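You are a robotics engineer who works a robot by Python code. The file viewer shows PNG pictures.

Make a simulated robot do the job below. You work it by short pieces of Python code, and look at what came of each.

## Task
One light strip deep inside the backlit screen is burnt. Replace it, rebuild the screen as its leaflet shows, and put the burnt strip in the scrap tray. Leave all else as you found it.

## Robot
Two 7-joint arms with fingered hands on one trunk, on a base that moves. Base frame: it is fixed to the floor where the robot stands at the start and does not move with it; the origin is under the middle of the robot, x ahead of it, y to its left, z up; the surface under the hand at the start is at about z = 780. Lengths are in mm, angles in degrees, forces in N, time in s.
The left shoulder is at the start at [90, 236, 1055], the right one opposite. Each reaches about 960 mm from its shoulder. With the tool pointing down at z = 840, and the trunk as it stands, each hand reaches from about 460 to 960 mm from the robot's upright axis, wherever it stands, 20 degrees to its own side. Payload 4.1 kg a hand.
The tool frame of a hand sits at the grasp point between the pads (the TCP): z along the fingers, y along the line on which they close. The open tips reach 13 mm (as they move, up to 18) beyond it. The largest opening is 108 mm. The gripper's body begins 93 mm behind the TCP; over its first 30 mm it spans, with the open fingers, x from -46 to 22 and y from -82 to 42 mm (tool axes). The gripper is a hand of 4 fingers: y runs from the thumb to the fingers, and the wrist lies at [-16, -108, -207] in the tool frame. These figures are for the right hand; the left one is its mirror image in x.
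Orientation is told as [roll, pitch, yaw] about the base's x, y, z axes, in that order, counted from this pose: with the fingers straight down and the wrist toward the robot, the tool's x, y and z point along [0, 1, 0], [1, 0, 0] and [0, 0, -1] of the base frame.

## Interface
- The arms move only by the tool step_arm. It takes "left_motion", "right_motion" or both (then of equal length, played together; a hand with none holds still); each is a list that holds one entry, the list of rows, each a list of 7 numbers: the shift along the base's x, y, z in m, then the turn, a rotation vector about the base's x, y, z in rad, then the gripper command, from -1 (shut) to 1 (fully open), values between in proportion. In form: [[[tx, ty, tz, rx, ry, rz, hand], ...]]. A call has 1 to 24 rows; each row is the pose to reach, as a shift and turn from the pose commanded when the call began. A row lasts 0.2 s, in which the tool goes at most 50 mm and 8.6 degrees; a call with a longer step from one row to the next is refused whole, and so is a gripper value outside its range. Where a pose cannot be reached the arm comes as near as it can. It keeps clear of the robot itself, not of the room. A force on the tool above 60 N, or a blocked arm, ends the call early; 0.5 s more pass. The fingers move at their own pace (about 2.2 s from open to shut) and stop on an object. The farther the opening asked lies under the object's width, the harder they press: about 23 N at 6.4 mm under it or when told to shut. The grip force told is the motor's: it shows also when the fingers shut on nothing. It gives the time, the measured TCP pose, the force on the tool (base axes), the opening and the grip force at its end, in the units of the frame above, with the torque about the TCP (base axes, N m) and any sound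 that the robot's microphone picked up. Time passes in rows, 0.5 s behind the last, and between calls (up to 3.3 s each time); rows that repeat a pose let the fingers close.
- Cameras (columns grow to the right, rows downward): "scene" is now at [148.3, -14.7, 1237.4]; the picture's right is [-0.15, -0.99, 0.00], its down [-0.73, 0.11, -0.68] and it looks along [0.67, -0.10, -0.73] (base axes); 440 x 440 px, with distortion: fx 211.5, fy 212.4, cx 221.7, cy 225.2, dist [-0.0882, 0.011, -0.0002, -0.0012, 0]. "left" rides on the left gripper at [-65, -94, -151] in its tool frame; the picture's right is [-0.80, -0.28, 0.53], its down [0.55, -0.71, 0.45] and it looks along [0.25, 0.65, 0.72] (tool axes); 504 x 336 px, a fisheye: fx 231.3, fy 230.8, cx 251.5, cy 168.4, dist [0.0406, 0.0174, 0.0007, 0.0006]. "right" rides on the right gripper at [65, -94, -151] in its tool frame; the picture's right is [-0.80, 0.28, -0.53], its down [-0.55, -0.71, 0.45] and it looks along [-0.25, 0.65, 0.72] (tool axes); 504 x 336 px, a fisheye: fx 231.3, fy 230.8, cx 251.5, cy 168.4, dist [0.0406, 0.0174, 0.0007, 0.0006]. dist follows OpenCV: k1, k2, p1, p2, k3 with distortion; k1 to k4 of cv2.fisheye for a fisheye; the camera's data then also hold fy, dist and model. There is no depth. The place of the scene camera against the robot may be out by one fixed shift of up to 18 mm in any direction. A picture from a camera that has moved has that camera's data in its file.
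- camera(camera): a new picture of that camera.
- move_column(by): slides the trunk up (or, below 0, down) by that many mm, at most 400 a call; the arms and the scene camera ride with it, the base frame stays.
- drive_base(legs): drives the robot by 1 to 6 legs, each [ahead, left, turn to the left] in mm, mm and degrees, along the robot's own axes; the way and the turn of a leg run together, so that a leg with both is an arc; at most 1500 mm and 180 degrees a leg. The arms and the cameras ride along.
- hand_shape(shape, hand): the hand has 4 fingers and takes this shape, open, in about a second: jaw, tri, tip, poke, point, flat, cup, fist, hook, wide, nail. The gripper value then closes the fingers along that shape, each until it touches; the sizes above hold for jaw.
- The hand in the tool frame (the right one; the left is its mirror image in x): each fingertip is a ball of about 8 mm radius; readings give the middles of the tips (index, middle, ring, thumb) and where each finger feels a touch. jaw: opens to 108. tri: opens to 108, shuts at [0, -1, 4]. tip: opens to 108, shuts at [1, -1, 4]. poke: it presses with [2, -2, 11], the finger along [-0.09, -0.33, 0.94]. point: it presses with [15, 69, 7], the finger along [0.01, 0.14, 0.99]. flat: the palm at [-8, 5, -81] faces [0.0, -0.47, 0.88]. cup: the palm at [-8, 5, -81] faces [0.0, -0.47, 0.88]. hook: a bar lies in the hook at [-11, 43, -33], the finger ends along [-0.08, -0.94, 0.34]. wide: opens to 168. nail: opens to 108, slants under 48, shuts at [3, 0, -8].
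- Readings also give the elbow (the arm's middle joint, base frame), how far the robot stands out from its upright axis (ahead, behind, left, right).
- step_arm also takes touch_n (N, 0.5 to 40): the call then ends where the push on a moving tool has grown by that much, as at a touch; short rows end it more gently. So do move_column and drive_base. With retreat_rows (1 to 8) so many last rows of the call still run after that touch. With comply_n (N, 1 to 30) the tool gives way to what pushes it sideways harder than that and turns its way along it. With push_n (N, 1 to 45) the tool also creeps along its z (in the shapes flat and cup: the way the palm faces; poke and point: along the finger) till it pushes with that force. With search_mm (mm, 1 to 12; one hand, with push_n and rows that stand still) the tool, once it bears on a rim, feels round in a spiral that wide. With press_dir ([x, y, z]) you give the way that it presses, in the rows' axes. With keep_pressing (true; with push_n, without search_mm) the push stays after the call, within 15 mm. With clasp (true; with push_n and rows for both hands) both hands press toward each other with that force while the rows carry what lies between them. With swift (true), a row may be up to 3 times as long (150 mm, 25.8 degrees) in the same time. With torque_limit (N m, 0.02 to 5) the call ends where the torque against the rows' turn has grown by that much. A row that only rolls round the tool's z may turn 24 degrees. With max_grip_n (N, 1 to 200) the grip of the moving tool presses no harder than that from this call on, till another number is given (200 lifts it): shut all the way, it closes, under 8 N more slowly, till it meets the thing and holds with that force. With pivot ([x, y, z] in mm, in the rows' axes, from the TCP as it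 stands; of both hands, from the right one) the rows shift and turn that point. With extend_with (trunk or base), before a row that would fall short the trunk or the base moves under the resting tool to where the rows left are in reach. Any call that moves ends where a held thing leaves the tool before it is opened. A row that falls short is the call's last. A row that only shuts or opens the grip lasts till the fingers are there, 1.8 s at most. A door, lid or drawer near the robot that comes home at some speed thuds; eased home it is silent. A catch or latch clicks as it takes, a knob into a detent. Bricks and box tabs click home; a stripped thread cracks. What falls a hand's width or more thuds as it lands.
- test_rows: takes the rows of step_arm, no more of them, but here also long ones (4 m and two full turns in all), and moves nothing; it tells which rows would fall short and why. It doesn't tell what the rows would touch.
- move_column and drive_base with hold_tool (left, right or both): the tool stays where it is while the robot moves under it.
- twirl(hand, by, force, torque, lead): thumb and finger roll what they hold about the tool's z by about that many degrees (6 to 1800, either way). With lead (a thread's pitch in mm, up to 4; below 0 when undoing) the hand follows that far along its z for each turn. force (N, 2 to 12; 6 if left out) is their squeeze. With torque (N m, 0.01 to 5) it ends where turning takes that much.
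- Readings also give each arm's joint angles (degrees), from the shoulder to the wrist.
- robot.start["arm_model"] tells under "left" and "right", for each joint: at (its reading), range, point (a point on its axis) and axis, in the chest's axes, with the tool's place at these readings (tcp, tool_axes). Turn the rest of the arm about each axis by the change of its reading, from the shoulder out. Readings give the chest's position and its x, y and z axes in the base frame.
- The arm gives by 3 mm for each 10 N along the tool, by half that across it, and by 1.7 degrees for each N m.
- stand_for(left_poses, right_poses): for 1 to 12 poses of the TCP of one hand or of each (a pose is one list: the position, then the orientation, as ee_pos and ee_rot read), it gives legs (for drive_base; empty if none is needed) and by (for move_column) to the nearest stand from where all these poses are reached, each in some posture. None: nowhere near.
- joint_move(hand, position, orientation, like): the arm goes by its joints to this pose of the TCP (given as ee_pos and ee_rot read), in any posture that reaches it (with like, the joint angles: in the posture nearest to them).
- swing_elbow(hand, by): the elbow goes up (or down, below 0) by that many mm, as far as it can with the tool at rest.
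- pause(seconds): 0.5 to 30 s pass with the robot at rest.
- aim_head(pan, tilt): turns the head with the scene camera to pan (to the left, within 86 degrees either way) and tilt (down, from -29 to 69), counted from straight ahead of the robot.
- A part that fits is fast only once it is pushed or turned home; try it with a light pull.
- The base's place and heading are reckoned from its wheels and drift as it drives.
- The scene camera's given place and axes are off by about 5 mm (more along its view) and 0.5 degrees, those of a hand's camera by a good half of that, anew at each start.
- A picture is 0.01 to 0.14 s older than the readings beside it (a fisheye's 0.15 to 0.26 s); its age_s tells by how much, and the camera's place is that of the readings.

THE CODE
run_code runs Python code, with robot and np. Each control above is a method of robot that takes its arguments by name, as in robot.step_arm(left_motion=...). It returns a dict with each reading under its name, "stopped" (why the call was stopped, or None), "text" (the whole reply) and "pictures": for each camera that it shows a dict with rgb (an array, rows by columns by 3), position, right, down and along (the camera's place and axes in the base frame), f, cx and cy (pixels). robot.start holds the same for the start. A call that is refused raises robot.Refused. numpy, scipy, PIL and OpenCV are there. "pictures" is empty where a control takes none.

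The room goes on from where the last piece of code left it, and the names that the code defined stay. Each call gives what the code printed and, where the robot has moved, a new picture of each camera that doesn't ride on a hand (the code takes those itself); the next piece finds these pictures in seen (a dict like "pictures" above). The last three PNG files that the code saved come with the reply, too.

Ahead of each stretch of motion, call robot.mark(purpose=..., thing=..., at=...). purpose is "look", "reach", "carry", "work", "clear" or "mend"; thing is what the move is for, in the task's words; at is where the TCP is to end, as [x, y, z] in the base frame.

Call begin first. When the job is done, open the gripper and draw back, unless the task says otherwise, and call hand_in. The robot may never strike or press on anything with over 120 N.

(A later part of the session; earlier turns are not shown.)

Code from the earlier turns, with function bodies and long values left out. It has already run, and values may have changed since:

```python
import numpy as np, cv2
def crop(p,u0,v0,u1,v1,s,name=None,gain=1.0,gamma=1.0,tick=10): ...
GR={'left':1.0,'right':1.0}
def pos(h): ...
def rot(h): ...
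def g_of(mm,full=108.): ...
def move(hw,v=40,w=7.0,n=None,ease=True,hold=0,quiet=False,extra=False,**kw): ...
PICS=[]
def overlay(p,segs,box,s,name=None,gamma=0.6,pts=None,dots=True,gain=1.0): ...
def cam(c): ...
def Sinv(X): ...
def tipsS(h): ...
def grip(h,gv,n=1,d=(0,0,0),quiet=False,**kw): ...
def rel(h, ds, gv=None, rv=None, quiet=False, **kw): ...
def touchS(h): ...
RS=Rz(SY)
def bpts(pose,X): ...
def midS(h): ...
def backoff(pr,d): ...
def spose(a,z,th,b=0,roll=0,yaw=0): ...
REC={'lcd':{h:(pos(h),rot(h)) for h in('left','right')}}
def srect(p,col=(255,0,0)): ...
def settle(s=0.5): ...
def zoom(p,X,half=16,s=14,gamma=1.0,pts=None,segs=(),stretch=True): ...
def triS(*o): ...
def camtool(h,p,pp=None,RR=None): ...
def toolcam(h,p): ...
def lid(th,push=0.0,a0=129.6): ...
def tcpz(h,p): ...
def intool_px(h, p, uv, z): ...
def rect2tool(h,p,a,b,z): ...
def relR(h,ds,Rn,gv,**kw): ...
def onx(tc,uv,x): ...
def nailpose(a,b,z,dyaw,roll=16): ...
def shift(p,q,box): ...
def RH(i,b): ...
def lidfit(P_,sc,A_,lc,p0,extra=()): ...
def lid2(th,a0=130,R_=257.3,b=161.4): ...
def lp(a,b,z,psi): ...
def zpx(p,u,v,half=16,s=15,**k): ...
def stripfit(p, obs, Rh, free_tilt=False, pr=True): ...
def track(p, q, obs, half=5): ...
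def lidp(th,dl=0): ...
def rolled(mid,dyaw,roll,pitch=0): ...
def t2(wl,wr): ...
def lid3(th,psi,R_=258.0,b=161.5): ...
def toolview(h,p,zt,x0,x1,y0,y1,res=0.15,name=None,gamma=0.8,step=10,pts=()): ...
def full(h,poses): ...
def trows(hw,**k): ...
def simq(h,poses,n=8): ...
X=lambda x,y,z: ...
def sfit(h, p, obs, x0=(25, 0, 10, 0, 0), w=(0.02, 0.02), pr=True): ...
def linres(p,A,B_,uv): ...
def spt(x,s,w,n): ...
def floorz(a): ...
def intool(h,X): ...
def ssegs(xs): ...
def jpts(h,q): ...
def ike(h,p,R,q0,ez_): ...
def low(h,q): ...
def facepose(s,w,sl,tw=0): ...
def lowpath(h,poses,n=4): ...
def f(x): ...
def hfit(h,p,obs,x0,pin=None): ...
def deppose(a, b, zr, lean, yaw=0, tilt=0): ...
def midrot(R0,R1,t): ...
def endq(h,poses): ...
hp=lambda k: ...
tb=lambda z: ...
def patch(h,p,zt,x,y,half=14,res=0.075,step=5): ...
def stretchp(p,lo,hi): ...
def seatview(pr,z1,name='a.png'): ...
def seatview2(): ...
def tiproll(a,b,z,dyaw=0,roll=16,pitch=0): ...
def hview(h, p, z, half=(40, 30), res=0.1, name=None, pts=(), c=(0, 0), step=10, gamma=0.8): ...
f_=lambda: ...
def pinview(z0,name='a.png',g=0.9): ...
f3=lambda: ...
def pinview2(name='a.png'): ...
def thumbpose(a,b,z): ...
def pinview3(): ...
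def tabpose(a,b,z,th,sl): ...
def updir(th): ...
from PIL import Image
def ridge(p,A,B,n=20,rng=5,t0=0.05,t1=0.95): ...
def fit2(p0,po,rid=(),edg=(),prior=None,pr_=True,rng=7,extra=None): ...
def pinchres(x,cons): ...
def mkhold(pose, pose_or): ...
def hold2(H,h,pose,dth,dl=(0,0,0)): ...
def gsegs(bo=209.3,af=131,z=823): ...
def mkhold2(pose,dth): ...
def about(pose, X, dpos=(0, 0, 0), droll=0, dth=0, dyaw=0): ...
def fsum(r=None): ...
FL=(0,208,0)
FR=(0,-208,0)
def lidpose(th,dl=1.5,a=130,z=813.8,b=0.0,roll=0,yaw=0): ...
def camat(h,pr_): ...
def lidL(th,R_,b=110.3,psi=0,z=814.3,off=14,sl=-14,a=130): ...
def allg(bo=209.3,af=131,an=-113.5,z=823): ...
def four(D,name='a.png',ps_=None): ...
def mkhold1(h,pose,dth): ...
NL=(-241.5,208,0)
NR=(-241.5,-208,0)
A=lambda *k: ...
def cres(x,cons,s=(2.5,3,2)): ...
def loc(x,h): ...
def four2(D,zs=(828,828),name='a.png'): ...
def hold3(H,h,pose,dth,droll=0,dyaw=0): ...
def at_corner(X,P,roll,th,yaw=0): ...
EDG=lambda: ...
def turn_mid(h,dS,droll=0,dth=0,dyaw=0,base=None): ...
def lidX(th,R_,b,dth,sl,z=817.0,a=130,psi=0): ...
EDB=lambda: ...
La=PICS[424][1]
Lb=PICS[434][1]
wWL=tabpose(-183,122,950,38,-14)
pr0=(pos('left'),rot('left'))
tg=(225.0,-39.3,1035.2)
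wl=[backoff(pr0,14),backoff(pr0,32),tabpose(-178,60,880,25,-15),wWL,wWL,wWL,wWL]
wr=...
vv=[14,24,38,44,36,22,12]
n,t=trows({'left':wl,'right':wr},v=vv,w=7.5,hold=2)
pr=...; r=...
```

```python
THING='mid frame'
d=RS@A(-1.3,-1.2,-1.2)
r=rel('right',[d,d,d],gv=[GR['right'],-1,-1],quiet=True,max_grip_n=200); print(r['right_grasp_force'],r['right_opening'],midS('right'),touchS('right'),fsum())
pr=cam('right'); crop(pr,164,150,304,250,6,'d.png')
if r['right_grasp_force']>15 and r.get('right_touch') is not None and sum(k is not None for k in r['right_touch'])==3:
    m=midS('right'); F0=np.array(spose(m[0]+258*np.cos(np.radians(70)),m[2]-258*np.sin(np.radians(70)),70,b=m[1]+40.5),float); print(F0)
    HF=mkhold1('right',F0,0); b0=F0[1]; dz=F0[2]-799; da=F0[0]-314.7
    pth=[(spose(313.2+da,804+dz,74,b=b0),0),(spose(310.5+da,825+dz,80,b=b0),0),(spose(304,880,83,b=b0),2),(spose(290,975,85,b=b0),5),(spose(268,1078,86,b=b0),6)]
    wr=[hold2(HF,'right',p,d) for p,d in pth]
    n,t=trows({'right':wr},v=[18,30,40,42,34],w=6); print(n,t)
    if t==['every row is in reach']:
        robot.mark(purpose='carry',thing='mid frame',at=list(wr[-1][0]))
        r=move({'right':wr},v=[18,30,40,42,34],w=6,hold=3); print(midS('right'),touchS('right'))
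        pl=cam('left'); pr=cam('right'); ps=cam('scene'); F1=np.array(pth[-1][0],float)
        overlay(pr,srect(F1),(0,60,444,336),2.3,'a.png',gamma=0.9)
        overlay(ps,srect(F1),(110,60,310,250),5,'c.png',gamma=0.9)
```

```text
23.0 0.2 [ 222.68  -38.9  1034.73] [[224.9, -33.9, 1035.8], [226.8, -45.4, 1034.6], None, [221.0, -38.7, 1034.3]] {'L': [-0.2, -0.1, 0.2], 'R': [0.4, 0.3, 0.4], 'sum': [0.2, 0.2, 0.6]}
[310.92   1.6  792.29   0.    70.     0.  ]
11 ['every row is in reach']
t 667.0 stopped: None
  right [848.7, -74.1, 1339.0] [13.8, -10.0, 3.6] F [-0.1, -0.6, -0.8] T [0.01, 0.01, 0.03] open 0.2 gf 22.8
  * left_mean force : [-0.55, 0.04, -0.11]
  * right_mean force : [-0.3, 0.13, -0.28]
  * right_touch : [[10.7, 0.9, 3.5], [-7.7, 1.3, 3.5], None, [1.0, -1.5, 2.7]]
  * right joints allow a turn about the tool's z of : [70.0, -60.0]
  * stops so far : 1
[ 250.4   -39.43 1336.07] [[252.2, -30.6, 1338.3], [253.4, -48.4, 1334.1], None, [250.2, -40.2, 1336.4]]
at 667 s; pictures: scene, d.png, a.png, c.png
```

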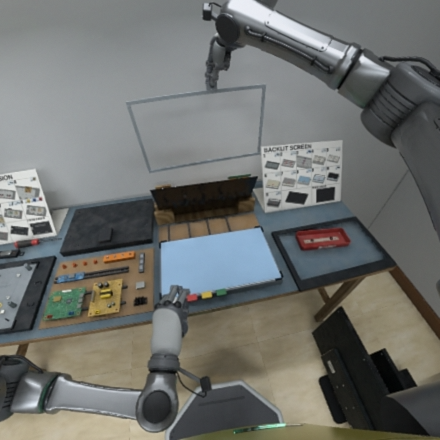

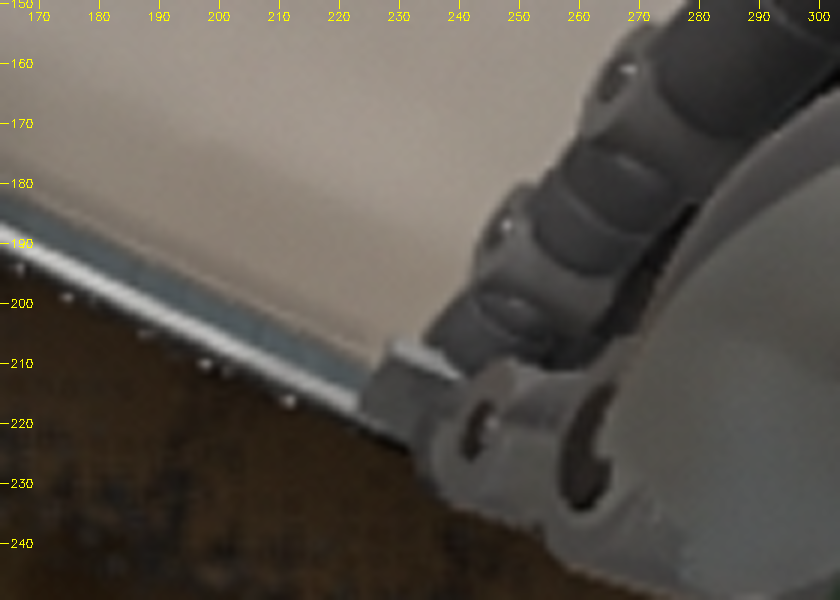

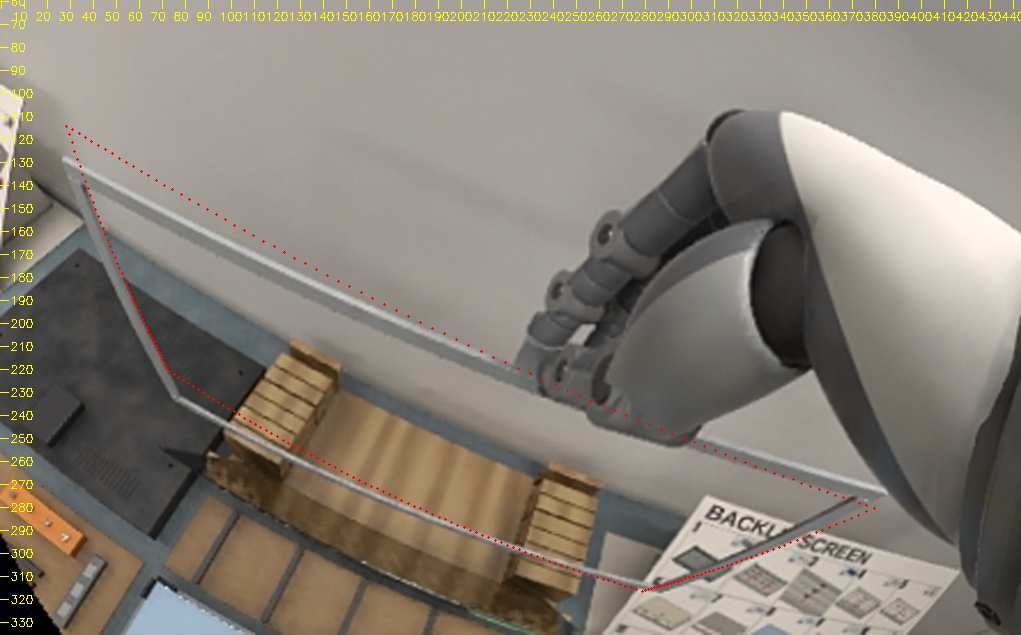

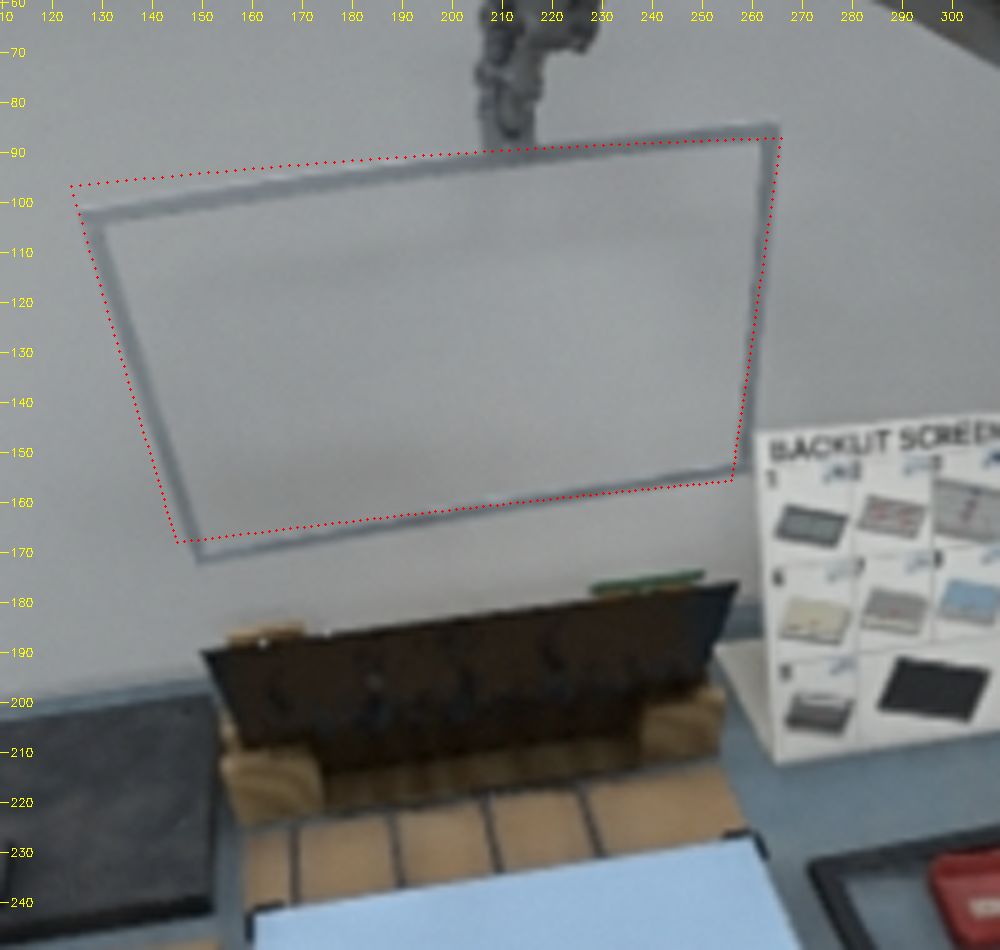

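```python
pl=cam('left'); pr=cam('right'); ps=cam('scene')
po=[(pr,NL,A(27.5,127.5)),(pr,NR,A(385.5,274)),(pr,FL,A(75.7,234.3)),(ps,NL,A(125.5,101.7)),(ps,NR,A(265.3,84)),(ps,FL,A(149.3,172.3)),(ps,FR,A(259.2,154))]
CF={'right':A(-258,-40.5,0)}
F1f=fit2(F1,po,extra=lambda x:cres(x,CF)); print(loc(F1f,'right'),Sinv(bpts(F1f,[FL,FR])).round(1))
overlay(pr,srect(F1f),(0,60,444,336),2.3,'a.png',gamma=0.9)
overlay(pl,srect(F1f),(150,0,404,200),4,'b.png',gamma=0.9)
```

```text
pose [ 259.1  -12.  1075.5   -2.9   88.     1.6] pts [[-0.1, -0.1], [-0.0, -0.1], [-0.3, -0.5], [0.0, 0.5], [0.7, -0.1], [0.2, 0.5], [0.4, -0.1]] edges []
[-259.   -40.1   -0.3] [[ 253.5  195.6 1065.2]
 [ 264.7 -219.7 1085.9]]
at 667 s; pictures: a.png, b.png
```

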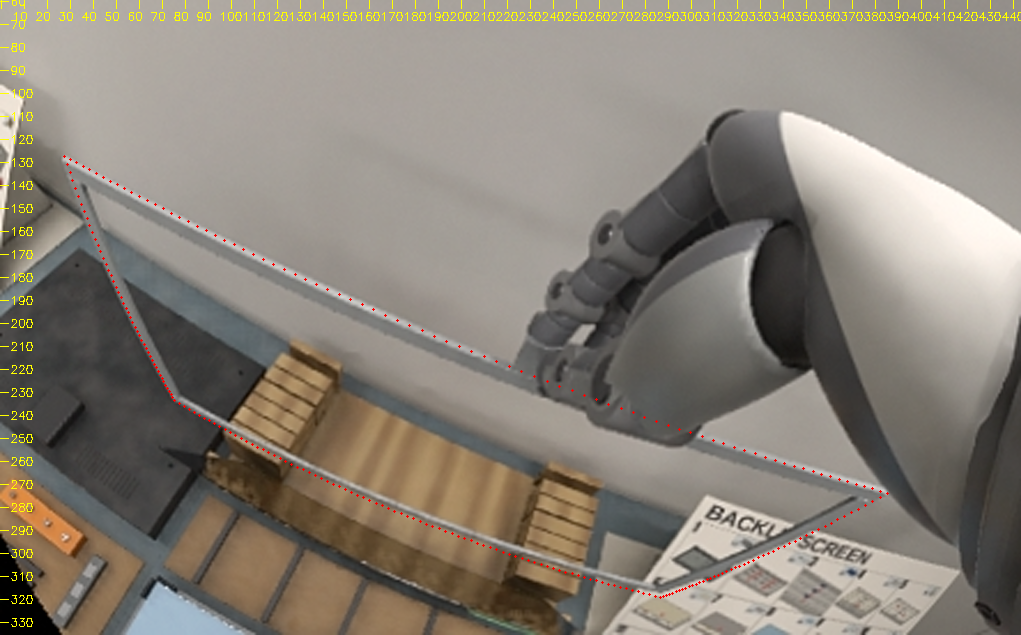

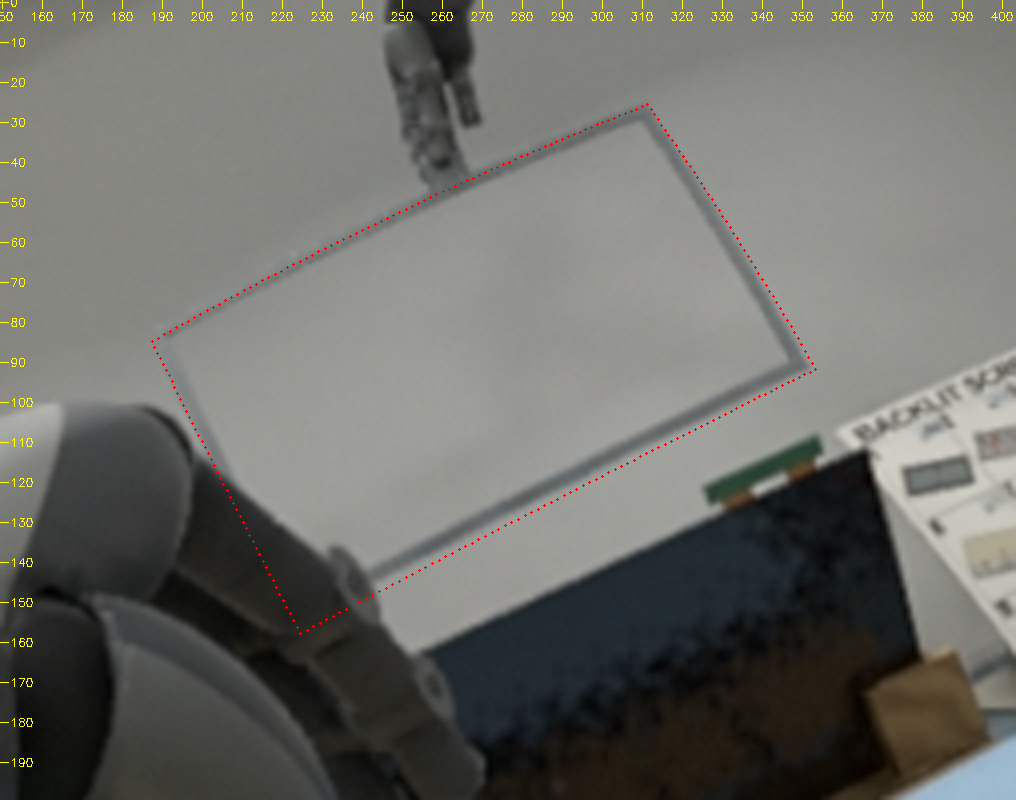

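```python
HF=mkhold1('right',F1f,8.0)
pth=[(spose(228,1076,87.5,b=-11,roll=-2.7,yaw=1.5),8.2),(spose(185,1068,86,b=-9,roll=-2.3,yaw=1.3),9),(spose(155,1000,84,b=-7,roll=-1.9,yaw=1),10.3),(spose(132,905,82,b=-4,roll=-1.6,yaw=0.8),11.5),(spose(120,848,80.5,b=-2.5,roll=-1.5,yaw=0.8),12)]
wr=[hold2(HF,'right',p,d) for p,d in pth]; vv=[26,34,38,38,24]
n,t=trows({'right':wr},v=vv,w=5); print(n,t,simq('right',wr)[-1])
if t==['every row is in reach']:
    robot.mark(purpose='carry',thing='mid frame',at=list(wr[-1][0]))
    r=move({'right':wr},v=vv,w=5,hold=3); print(midS('right'),touchS('right'))
    pl=cam('left'); pr=cam('right'); ps=cam('scene'); F2=A(120,-5,848,-2,80.5,0)
    overlay(pr,srect(F2),(0,60,444,336),2.3,'a.png',gamma=0.9)
    overlay(pl,srect(F2),(144,30,464,290),3,'b.png',gamma=0.9)
    overlay(ps,srect(F2),(120,150,320,320),5,'c.png',gamma=0.9)
```

```text
12 ['every row is in reach'] ([56.0, 51.0, -64.0, 121.0, 16.0, -66.0, 90.0], np.float64(0.0))
t 670.5 stopped: None
  right [672.6, -81.4, 1106.9] [15.8, -21.5, 2.6] F [1.0, -0.2, -0.2] T [-0.01, 0.06, 0.01] open 0.2 gf 22.5
  * left_mean force : [-0.09, -0.27, 0.19]
  * right_mean force : [0.09, 0.02, -0.43]
  * right_touch : [[7.8, -1.9, 3.5], [-9.3, 0.6, 4.4], None, [2.8, -4.8, 3.4]]
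  * right joints allow a turn about the tool's z of : [90.0, -360.0]
  * stops so far : 1
[  73.23  -36.96 1103.29] [[73.8, -30.1, 1105.0], [77.9, -46.4, 1100.8], None, [71.5, -34.9, 1102.8]]
at 671 s; pictures: scene, a.png, b.png, c.png
```

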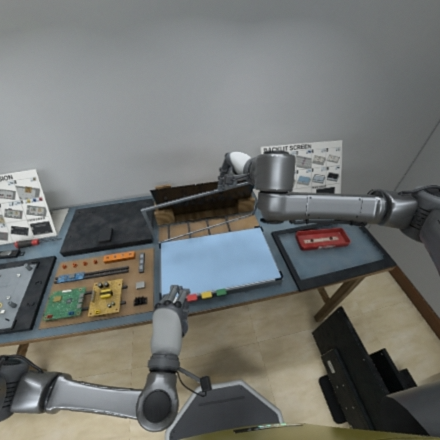

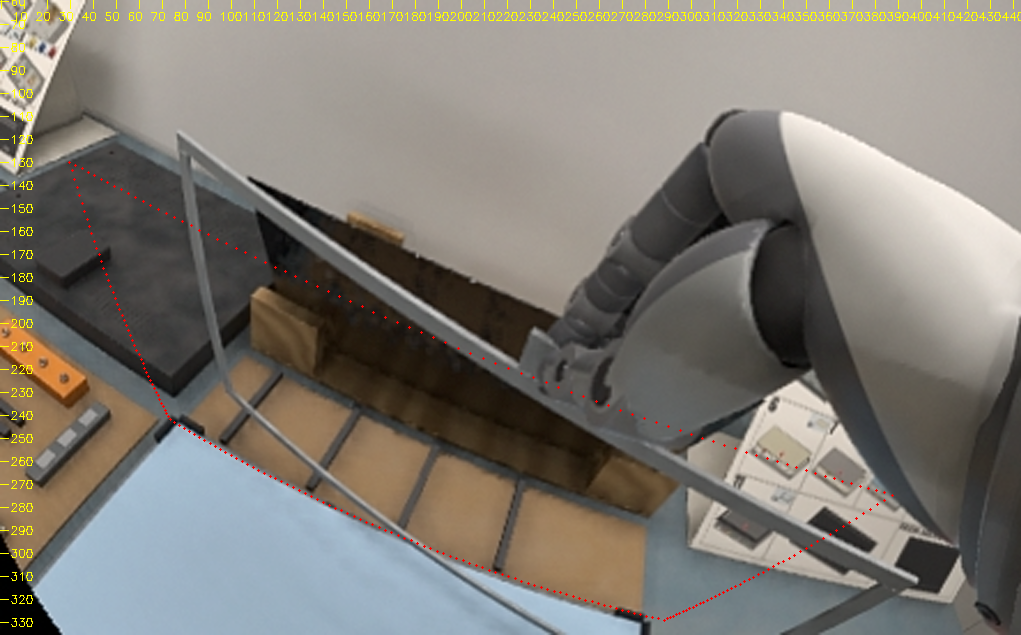

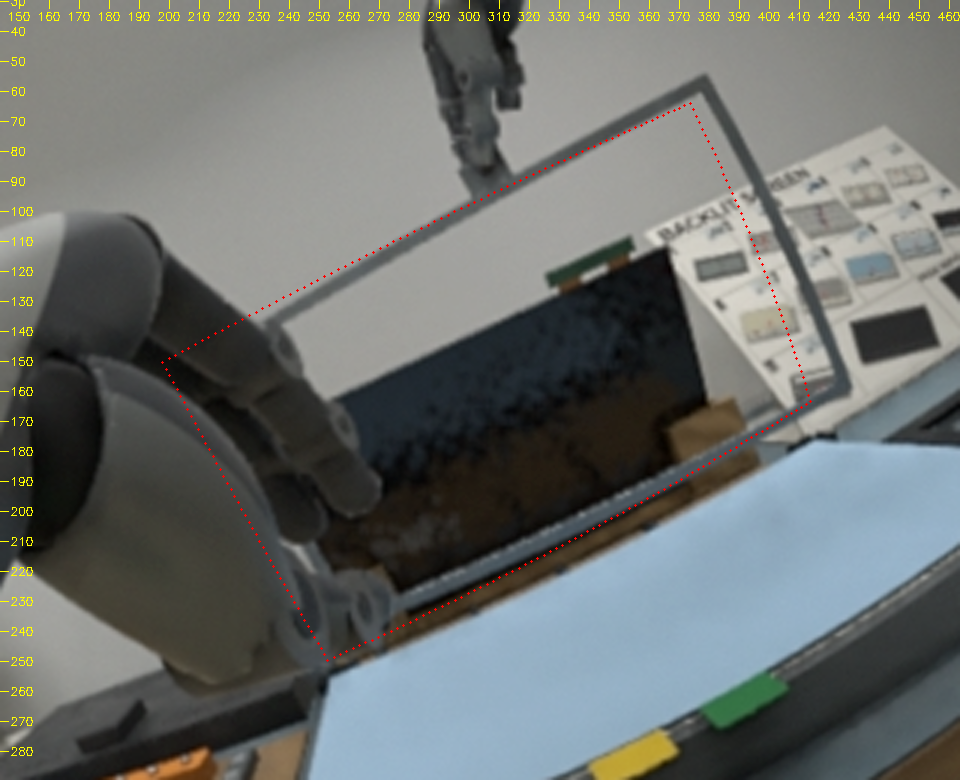

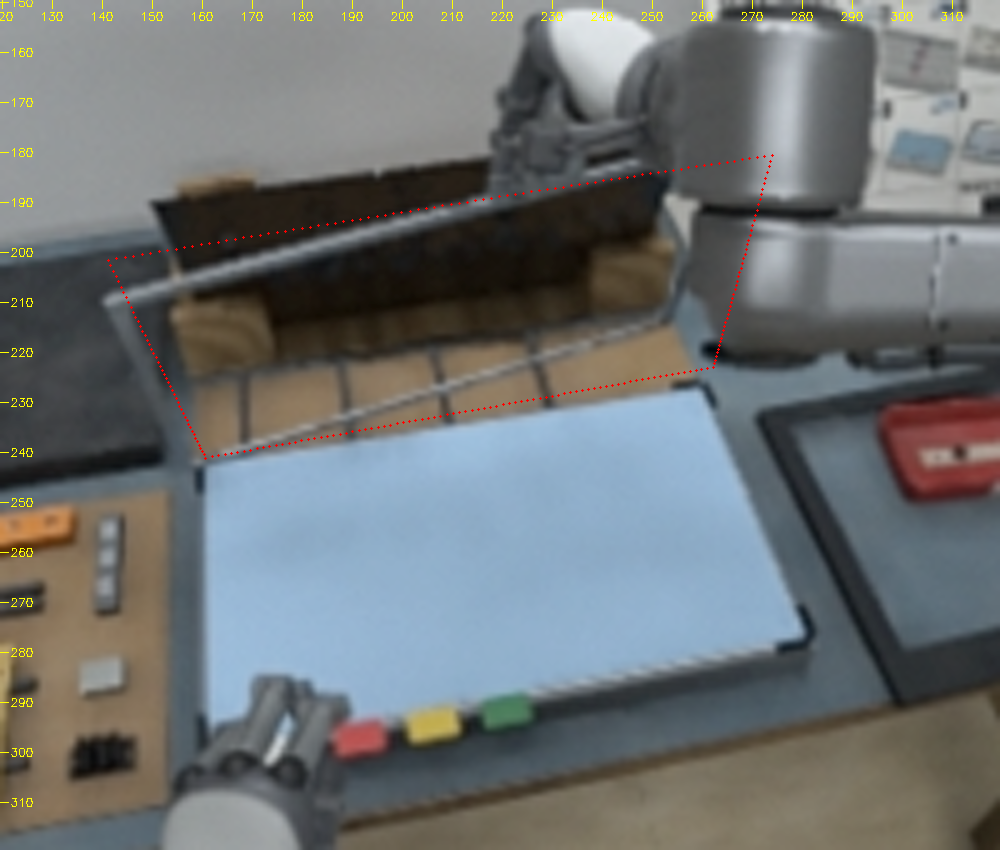

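```python
pl=cam('left'); pr=cam('right'); ps=cam('scene')
overlay(pr,srect(F2),(0,60,444,336),2.3,'a.png',gamma=0.9)
overlay(pl,srect(F2),(144,30,464,290),3,'b.png',gamma=0.9)
overlay(ps,srect(F2),(120,150,320,320),5,'c.png',gamma=0.9)
print(pr['raw'].keys(), pr['raw'].get('age_s'), ps['raw'].get('age_s'))
```

```text
dict_keys(['position', 'right', 'down', 'along', 'f', 'cx', 'cy', 'fy', 'dist', 'model', 'age_s', 'rgb']) 0.231 0.029
at 671 s; pictures: a.png, b.png, c.png
```

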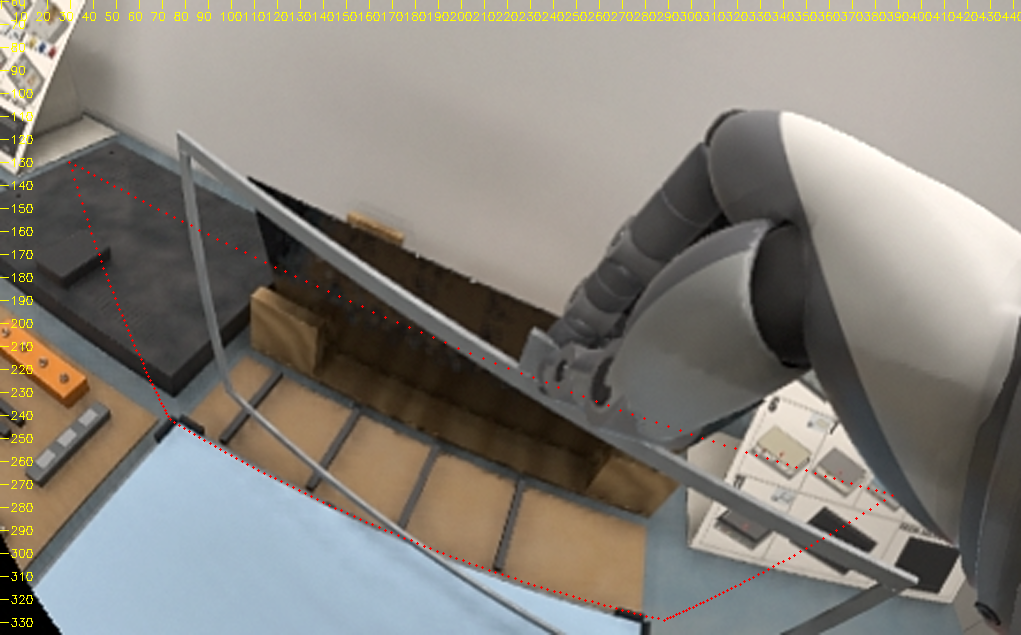

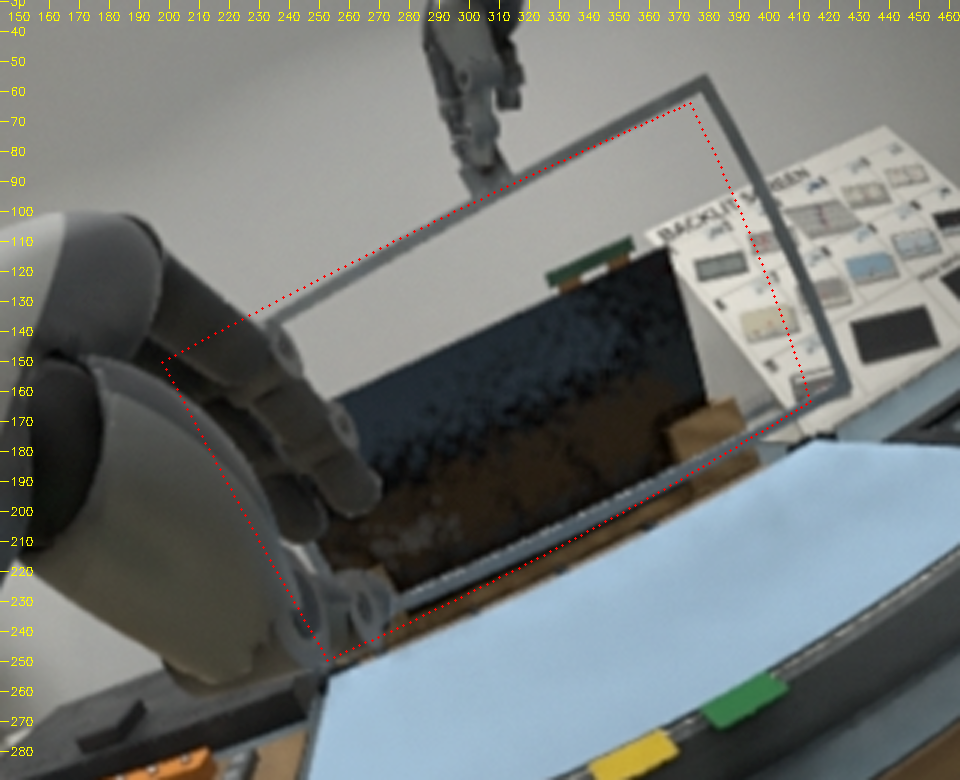

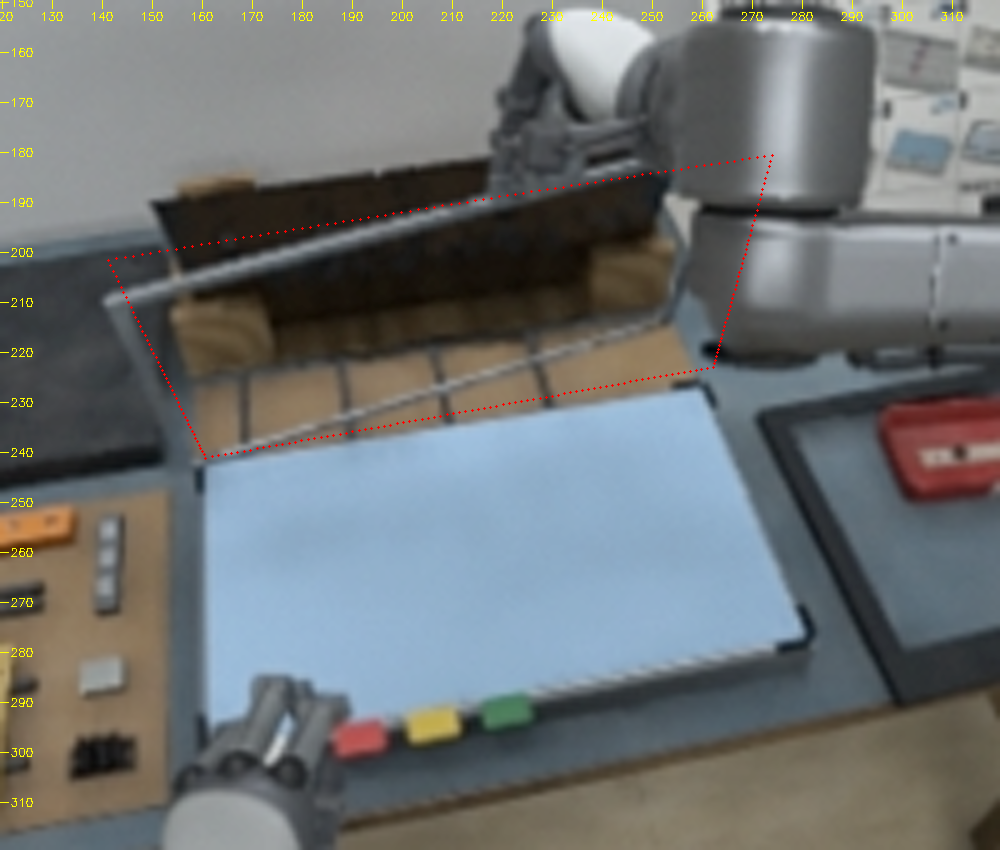

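```python
r=settle(2.0); print(r['time_s'],r['right_grasp_force'],midS('right'),touchS('right'),r.get('right_touch'))
pl=cam('left'); pr=cam('right'); ps=cam('scene')
overlay(pr,srect(F2),(0,60,444,336),2.3,'a.png',gamma=0.9)
overlay(pl,srect(F2),(144,30,464,290),3,'b.png',gamma=0.9)
overlay(ps,srect(F2),(120,150,320,320),5,'c.png',gamma=0.9)
```

```text
672.5 23.4 [  73.73  -37.16 1102.77] [[75.0, -27.7, 1105.8], [77.3, -47.8, 1101.5], None, [72.8, -36.6, 1103.0]] [[10.4, -0.5, 3.6], [-10.3, 0.3, 2.9], None, [1.3, -3.5, 3.0]]
at 673 s; pictures: scene, a.png, b.png, c.png
```

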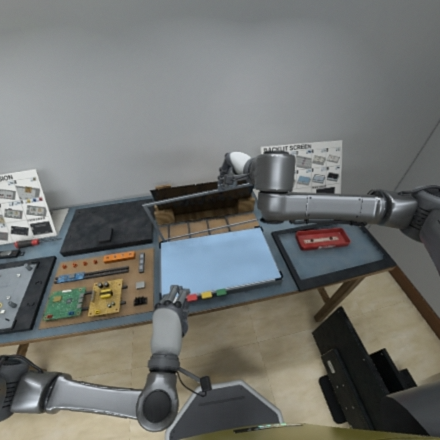

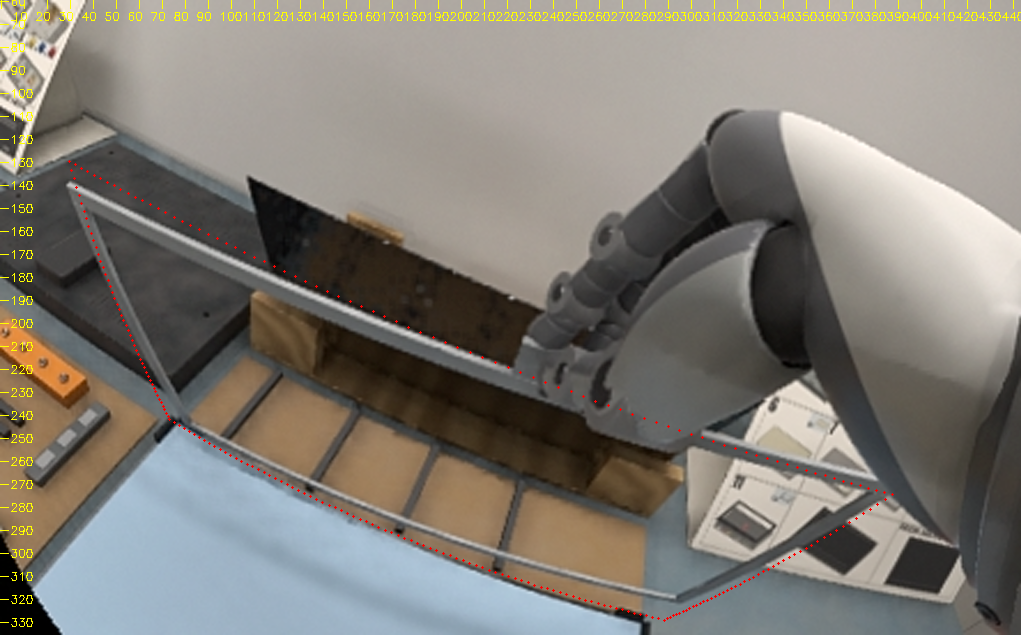

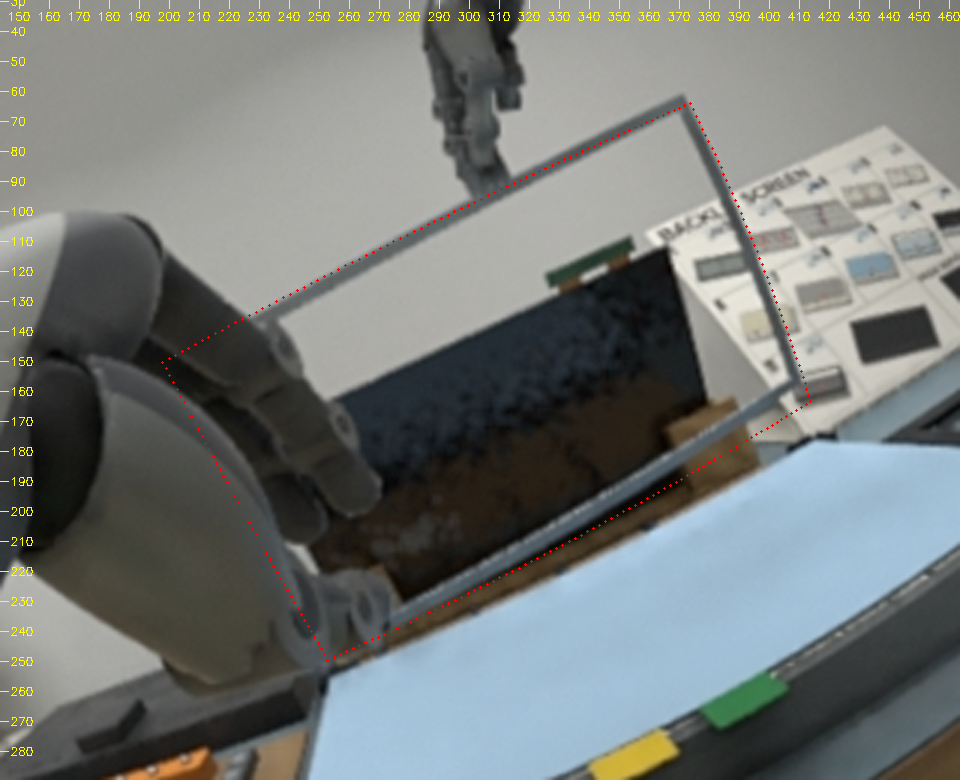

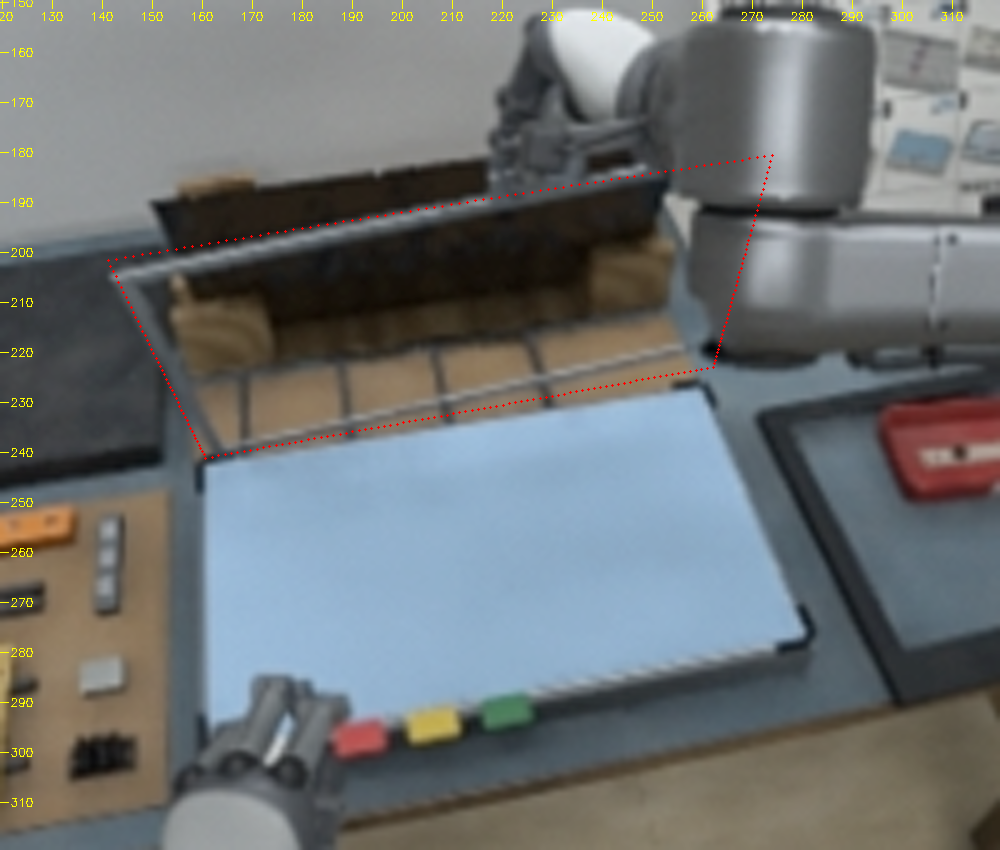

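```python
po=[(pr,NL,A(29,139)),(pr,FL,A(76.5,245.3)),(pr,FR,A(293.5,321.3)),(pl,NR,A(372,61)),(pl,FR,A(410.5,159.5)),(ps,NL,A(141.5,204.5)),(ps,FL,A(163,240.3))]
F2f=fit2(A(135,-10,850,-3.5,77,1),po,extra=lambda x:cres(x,CF)); print(loc(F2f,'right'),Sinv(bpts(F2f,[FL,FR])).round(1))
four2(F2f,(832,845))
Image.fromarray(np.hstack([zoom(p,bpts(F2f,X),12,13,segs=srect(F2f),gamma=0.8) for p,X in ((pr,NL),(pl,NR),(pl,FR))])).save('b.png')
```

```text
pose [128.8 -12.2 848.4  -3.8  78.4   1.5] pts [[-2.1, -0.4], [1.5, -0.6], [0.4, 0.2], [-0.2, 1.9], [1.0, 0.0], [0.8, 0.4], [-0.1, 0.8]] edges []
[-258.3  -40.4   -3.7] [[ 123.4  195.3  834.6]
 [ 134.2 -219.7  862.3]]
at 673 s; pictures: a.png, b.png
```

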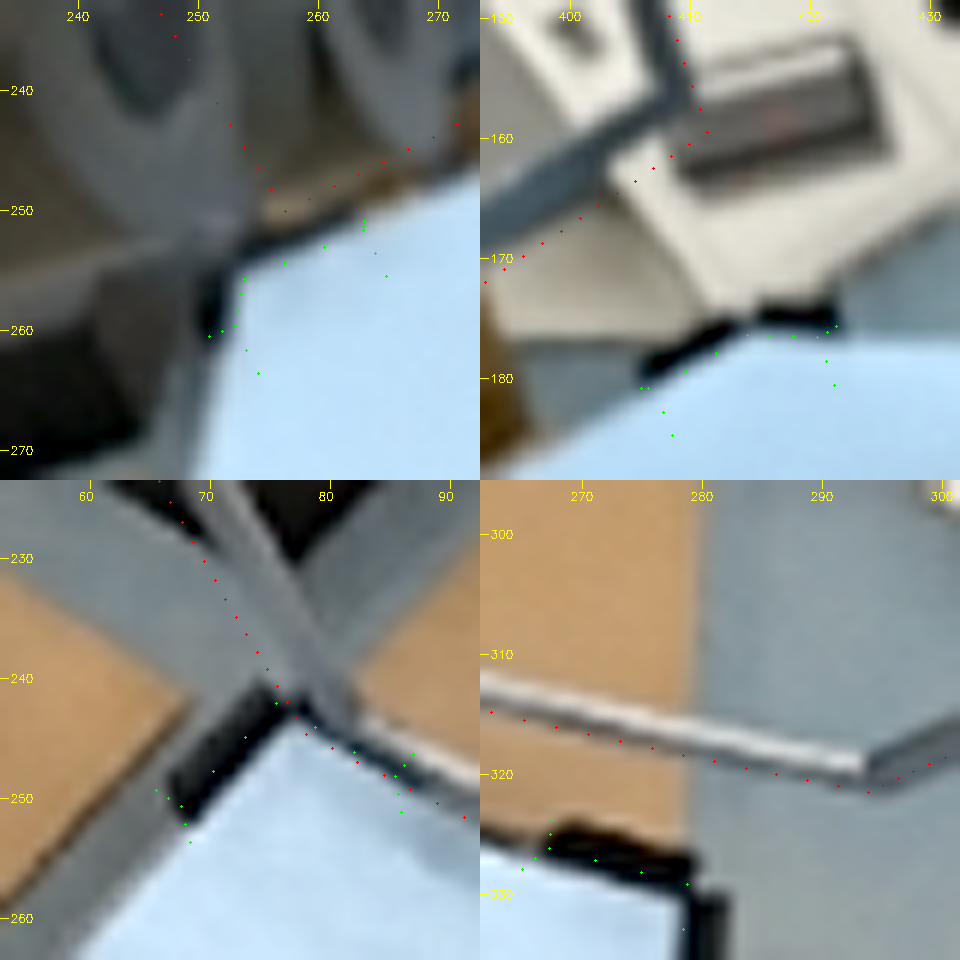

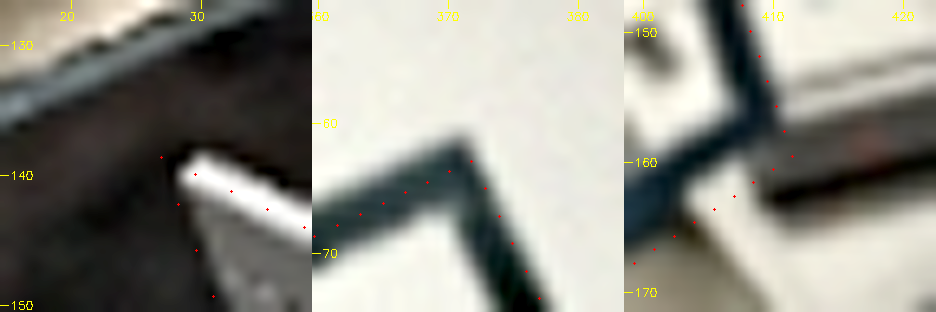

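```python
po=[(pr,NL,A(28.3,139.5)),(pr,FL,A(80.0,245.0)),(pr,FR,A(294,321.5)),(pl,NR,A(371.7,61.7)),(pl,FR,A(410.3,158.8)),(ps,NL,A(141.5,204.5)),(ps,FL,A(163.3,240.3))]
F2f=fit2(F2f,po,edg=[(pr,NL,FL,dict(t0=0.1,t1=0.7,rng=2))],extra=lambda x:cres(x,CF)); print(loc(F2f,'right'),Sinv(bpts(F2f,[FL,FR])).round(1))
four2(F2f,(832,845))
```

```text
pose [130.5 -13.2 848.3  -4.2  77.9   0.9] pts [[-0.4, -0.1], [-0.1, -0.9], [0.7, 0.1], [-0.1, 0.6], [1.4, 0.0], [0.6, 0.6], [-0.1, 0.3]] edges [(10, -0.0)]
[-258.5  -41.8   -2.8] [[ 127.3  194.2  832.9]
 [ 133.7 -220.6  863.6]]
at 673 s; pictures: a.png
```

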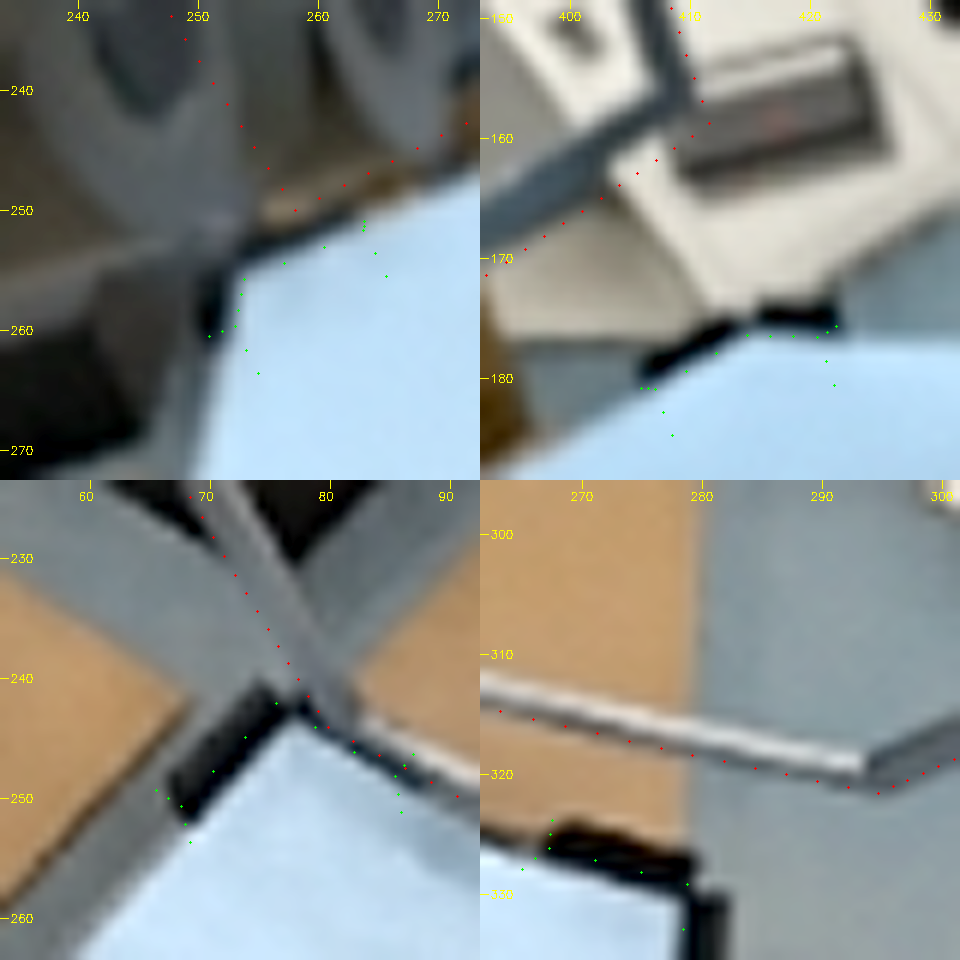

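```python
F2f=about(F2f,FL,(-0.8,0.8,0.3)); HF=mkhold1('right',F2f,9.4); print(HF['right'][0].round(1))
pth=[at_corner(FL,(123,199,829),-3.3,77.9,0.5),at_corner(FL,(120.5,203,824),-2.5,77.9,0),at_corner(FL,(120,204,819.8),-2.2,77.9,0),at_corner(FL,(120,210.3,819.3),-1.9,77.9,0)]
wr=[hold3(HF,'right',p,9.4) for p in pth]; vv=[4,4,3,2.6]
n,t=trows({'right':wr},v=vv,w=0.6); print(n,t)
robot.mark(purpose='carry',thing='mid frame',at=list(wr[-1][0]))
r=move({'right':wr},v=vv,w=0.6,hold=3); print(midS('right'),fsum())
pl=cam('left'); pr=cam('right'); ps=cam('scene'); F3=about(pth[-1],FL,(0,-1,0))
four2(F3,(820,828))
overlay(pr,srect(F3),(0,100,444,336),2.3,'b.png',gamma=0.9)
```

```text
[-257.8  -43.2   -0.2]
10 ['every row is in reach']
t 675.6 stopped: None
  right [664.7, -77.9, 1084.1] [18.2, -21.5, 0.7] F [-0.1, -1.2, 0.7] T [0.01, 0.0, 0.02] open 0.2 gf 23.1
  * left_mean force : [-0.3, -0.08, 0.12]
  * right_mean force : [-0.27, -1.06, 0.94]
  * right_touch : [[10.3, -1.7, 3.9], [-10.7, -0.9, 1.9], None, [0.7, -3.9, 3.1]]
  * right joints allow a turn about the tool's z of : [90.0, -350.0]
  * stops so far : 1
[  65.31  -33.5  1080.7 ] {'L': [-0.3, -0.1, 0.1], 'R': [-0.3, -1.0, 0.9], 'sum': [-0.6, -1.1, 1.1]}
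at 676 s; pictures: scene, a.png, b.png
```

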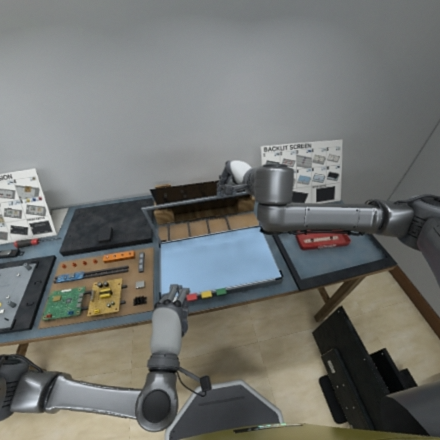

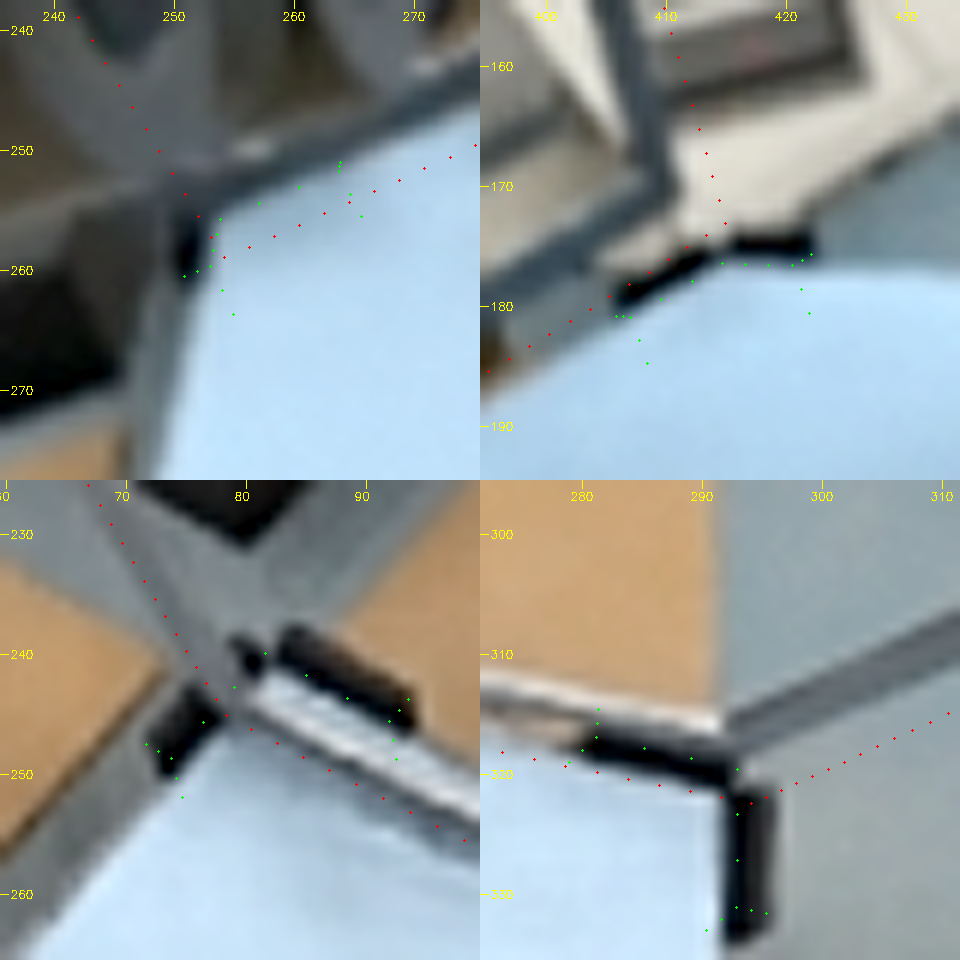

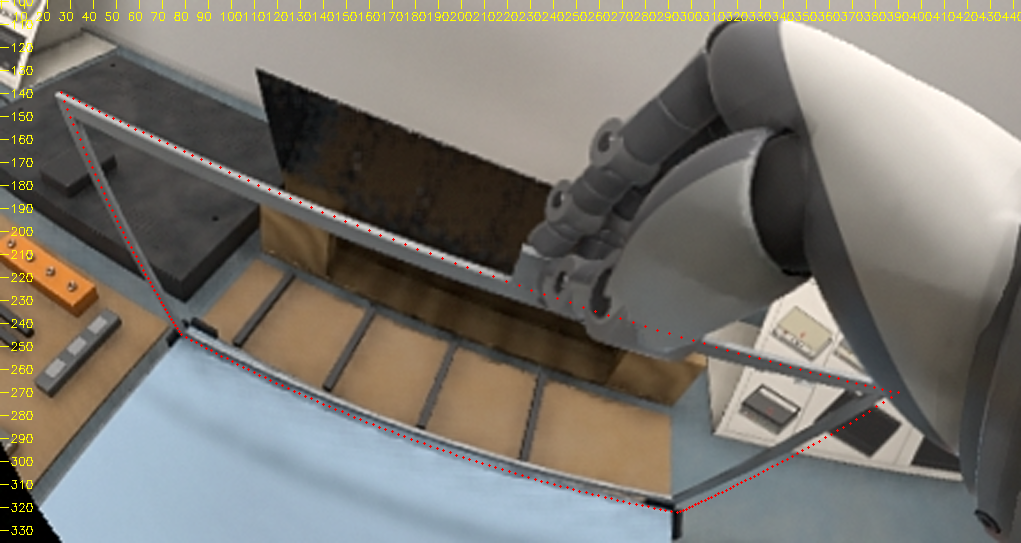

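```python
pl=cam('left'); pr=cam('right'); ps=cam('scene')
print(triS((pl,(251,256)),(pr,(78.3,245))),triS((pl,(253,255.8)),(pr,(78.3,245))),triS((pl,(411,172.3)),(pr,(292.5,319.5))))
ims=[zpx(pl,254,254,12,20,gamma=0.7),zpx(pr,78,243,12,20,gamma=0.7),zpx(ps,161,241,12,20,gamma=0.7),zpx(pl,412,173,12,20)]
Image.fromarray(np.vstack([np.hstack(ims[:2]),np.hstack(ims[2:])])).save('a.png')
overlay(pl,srect(F3),(144,30,464,290),3,'b.png',gamma=0.9)
```

```text
(array([116.3, 208.7, 828. ]), [3.6, 3.6]) (array([116.1, 206.3, 827.8]), [1.5, 1.5]) (array([ 122.4, -199.3,  839. ]), [0.8, 0.8])
at 676 s; pictures: a.png, b.png
```

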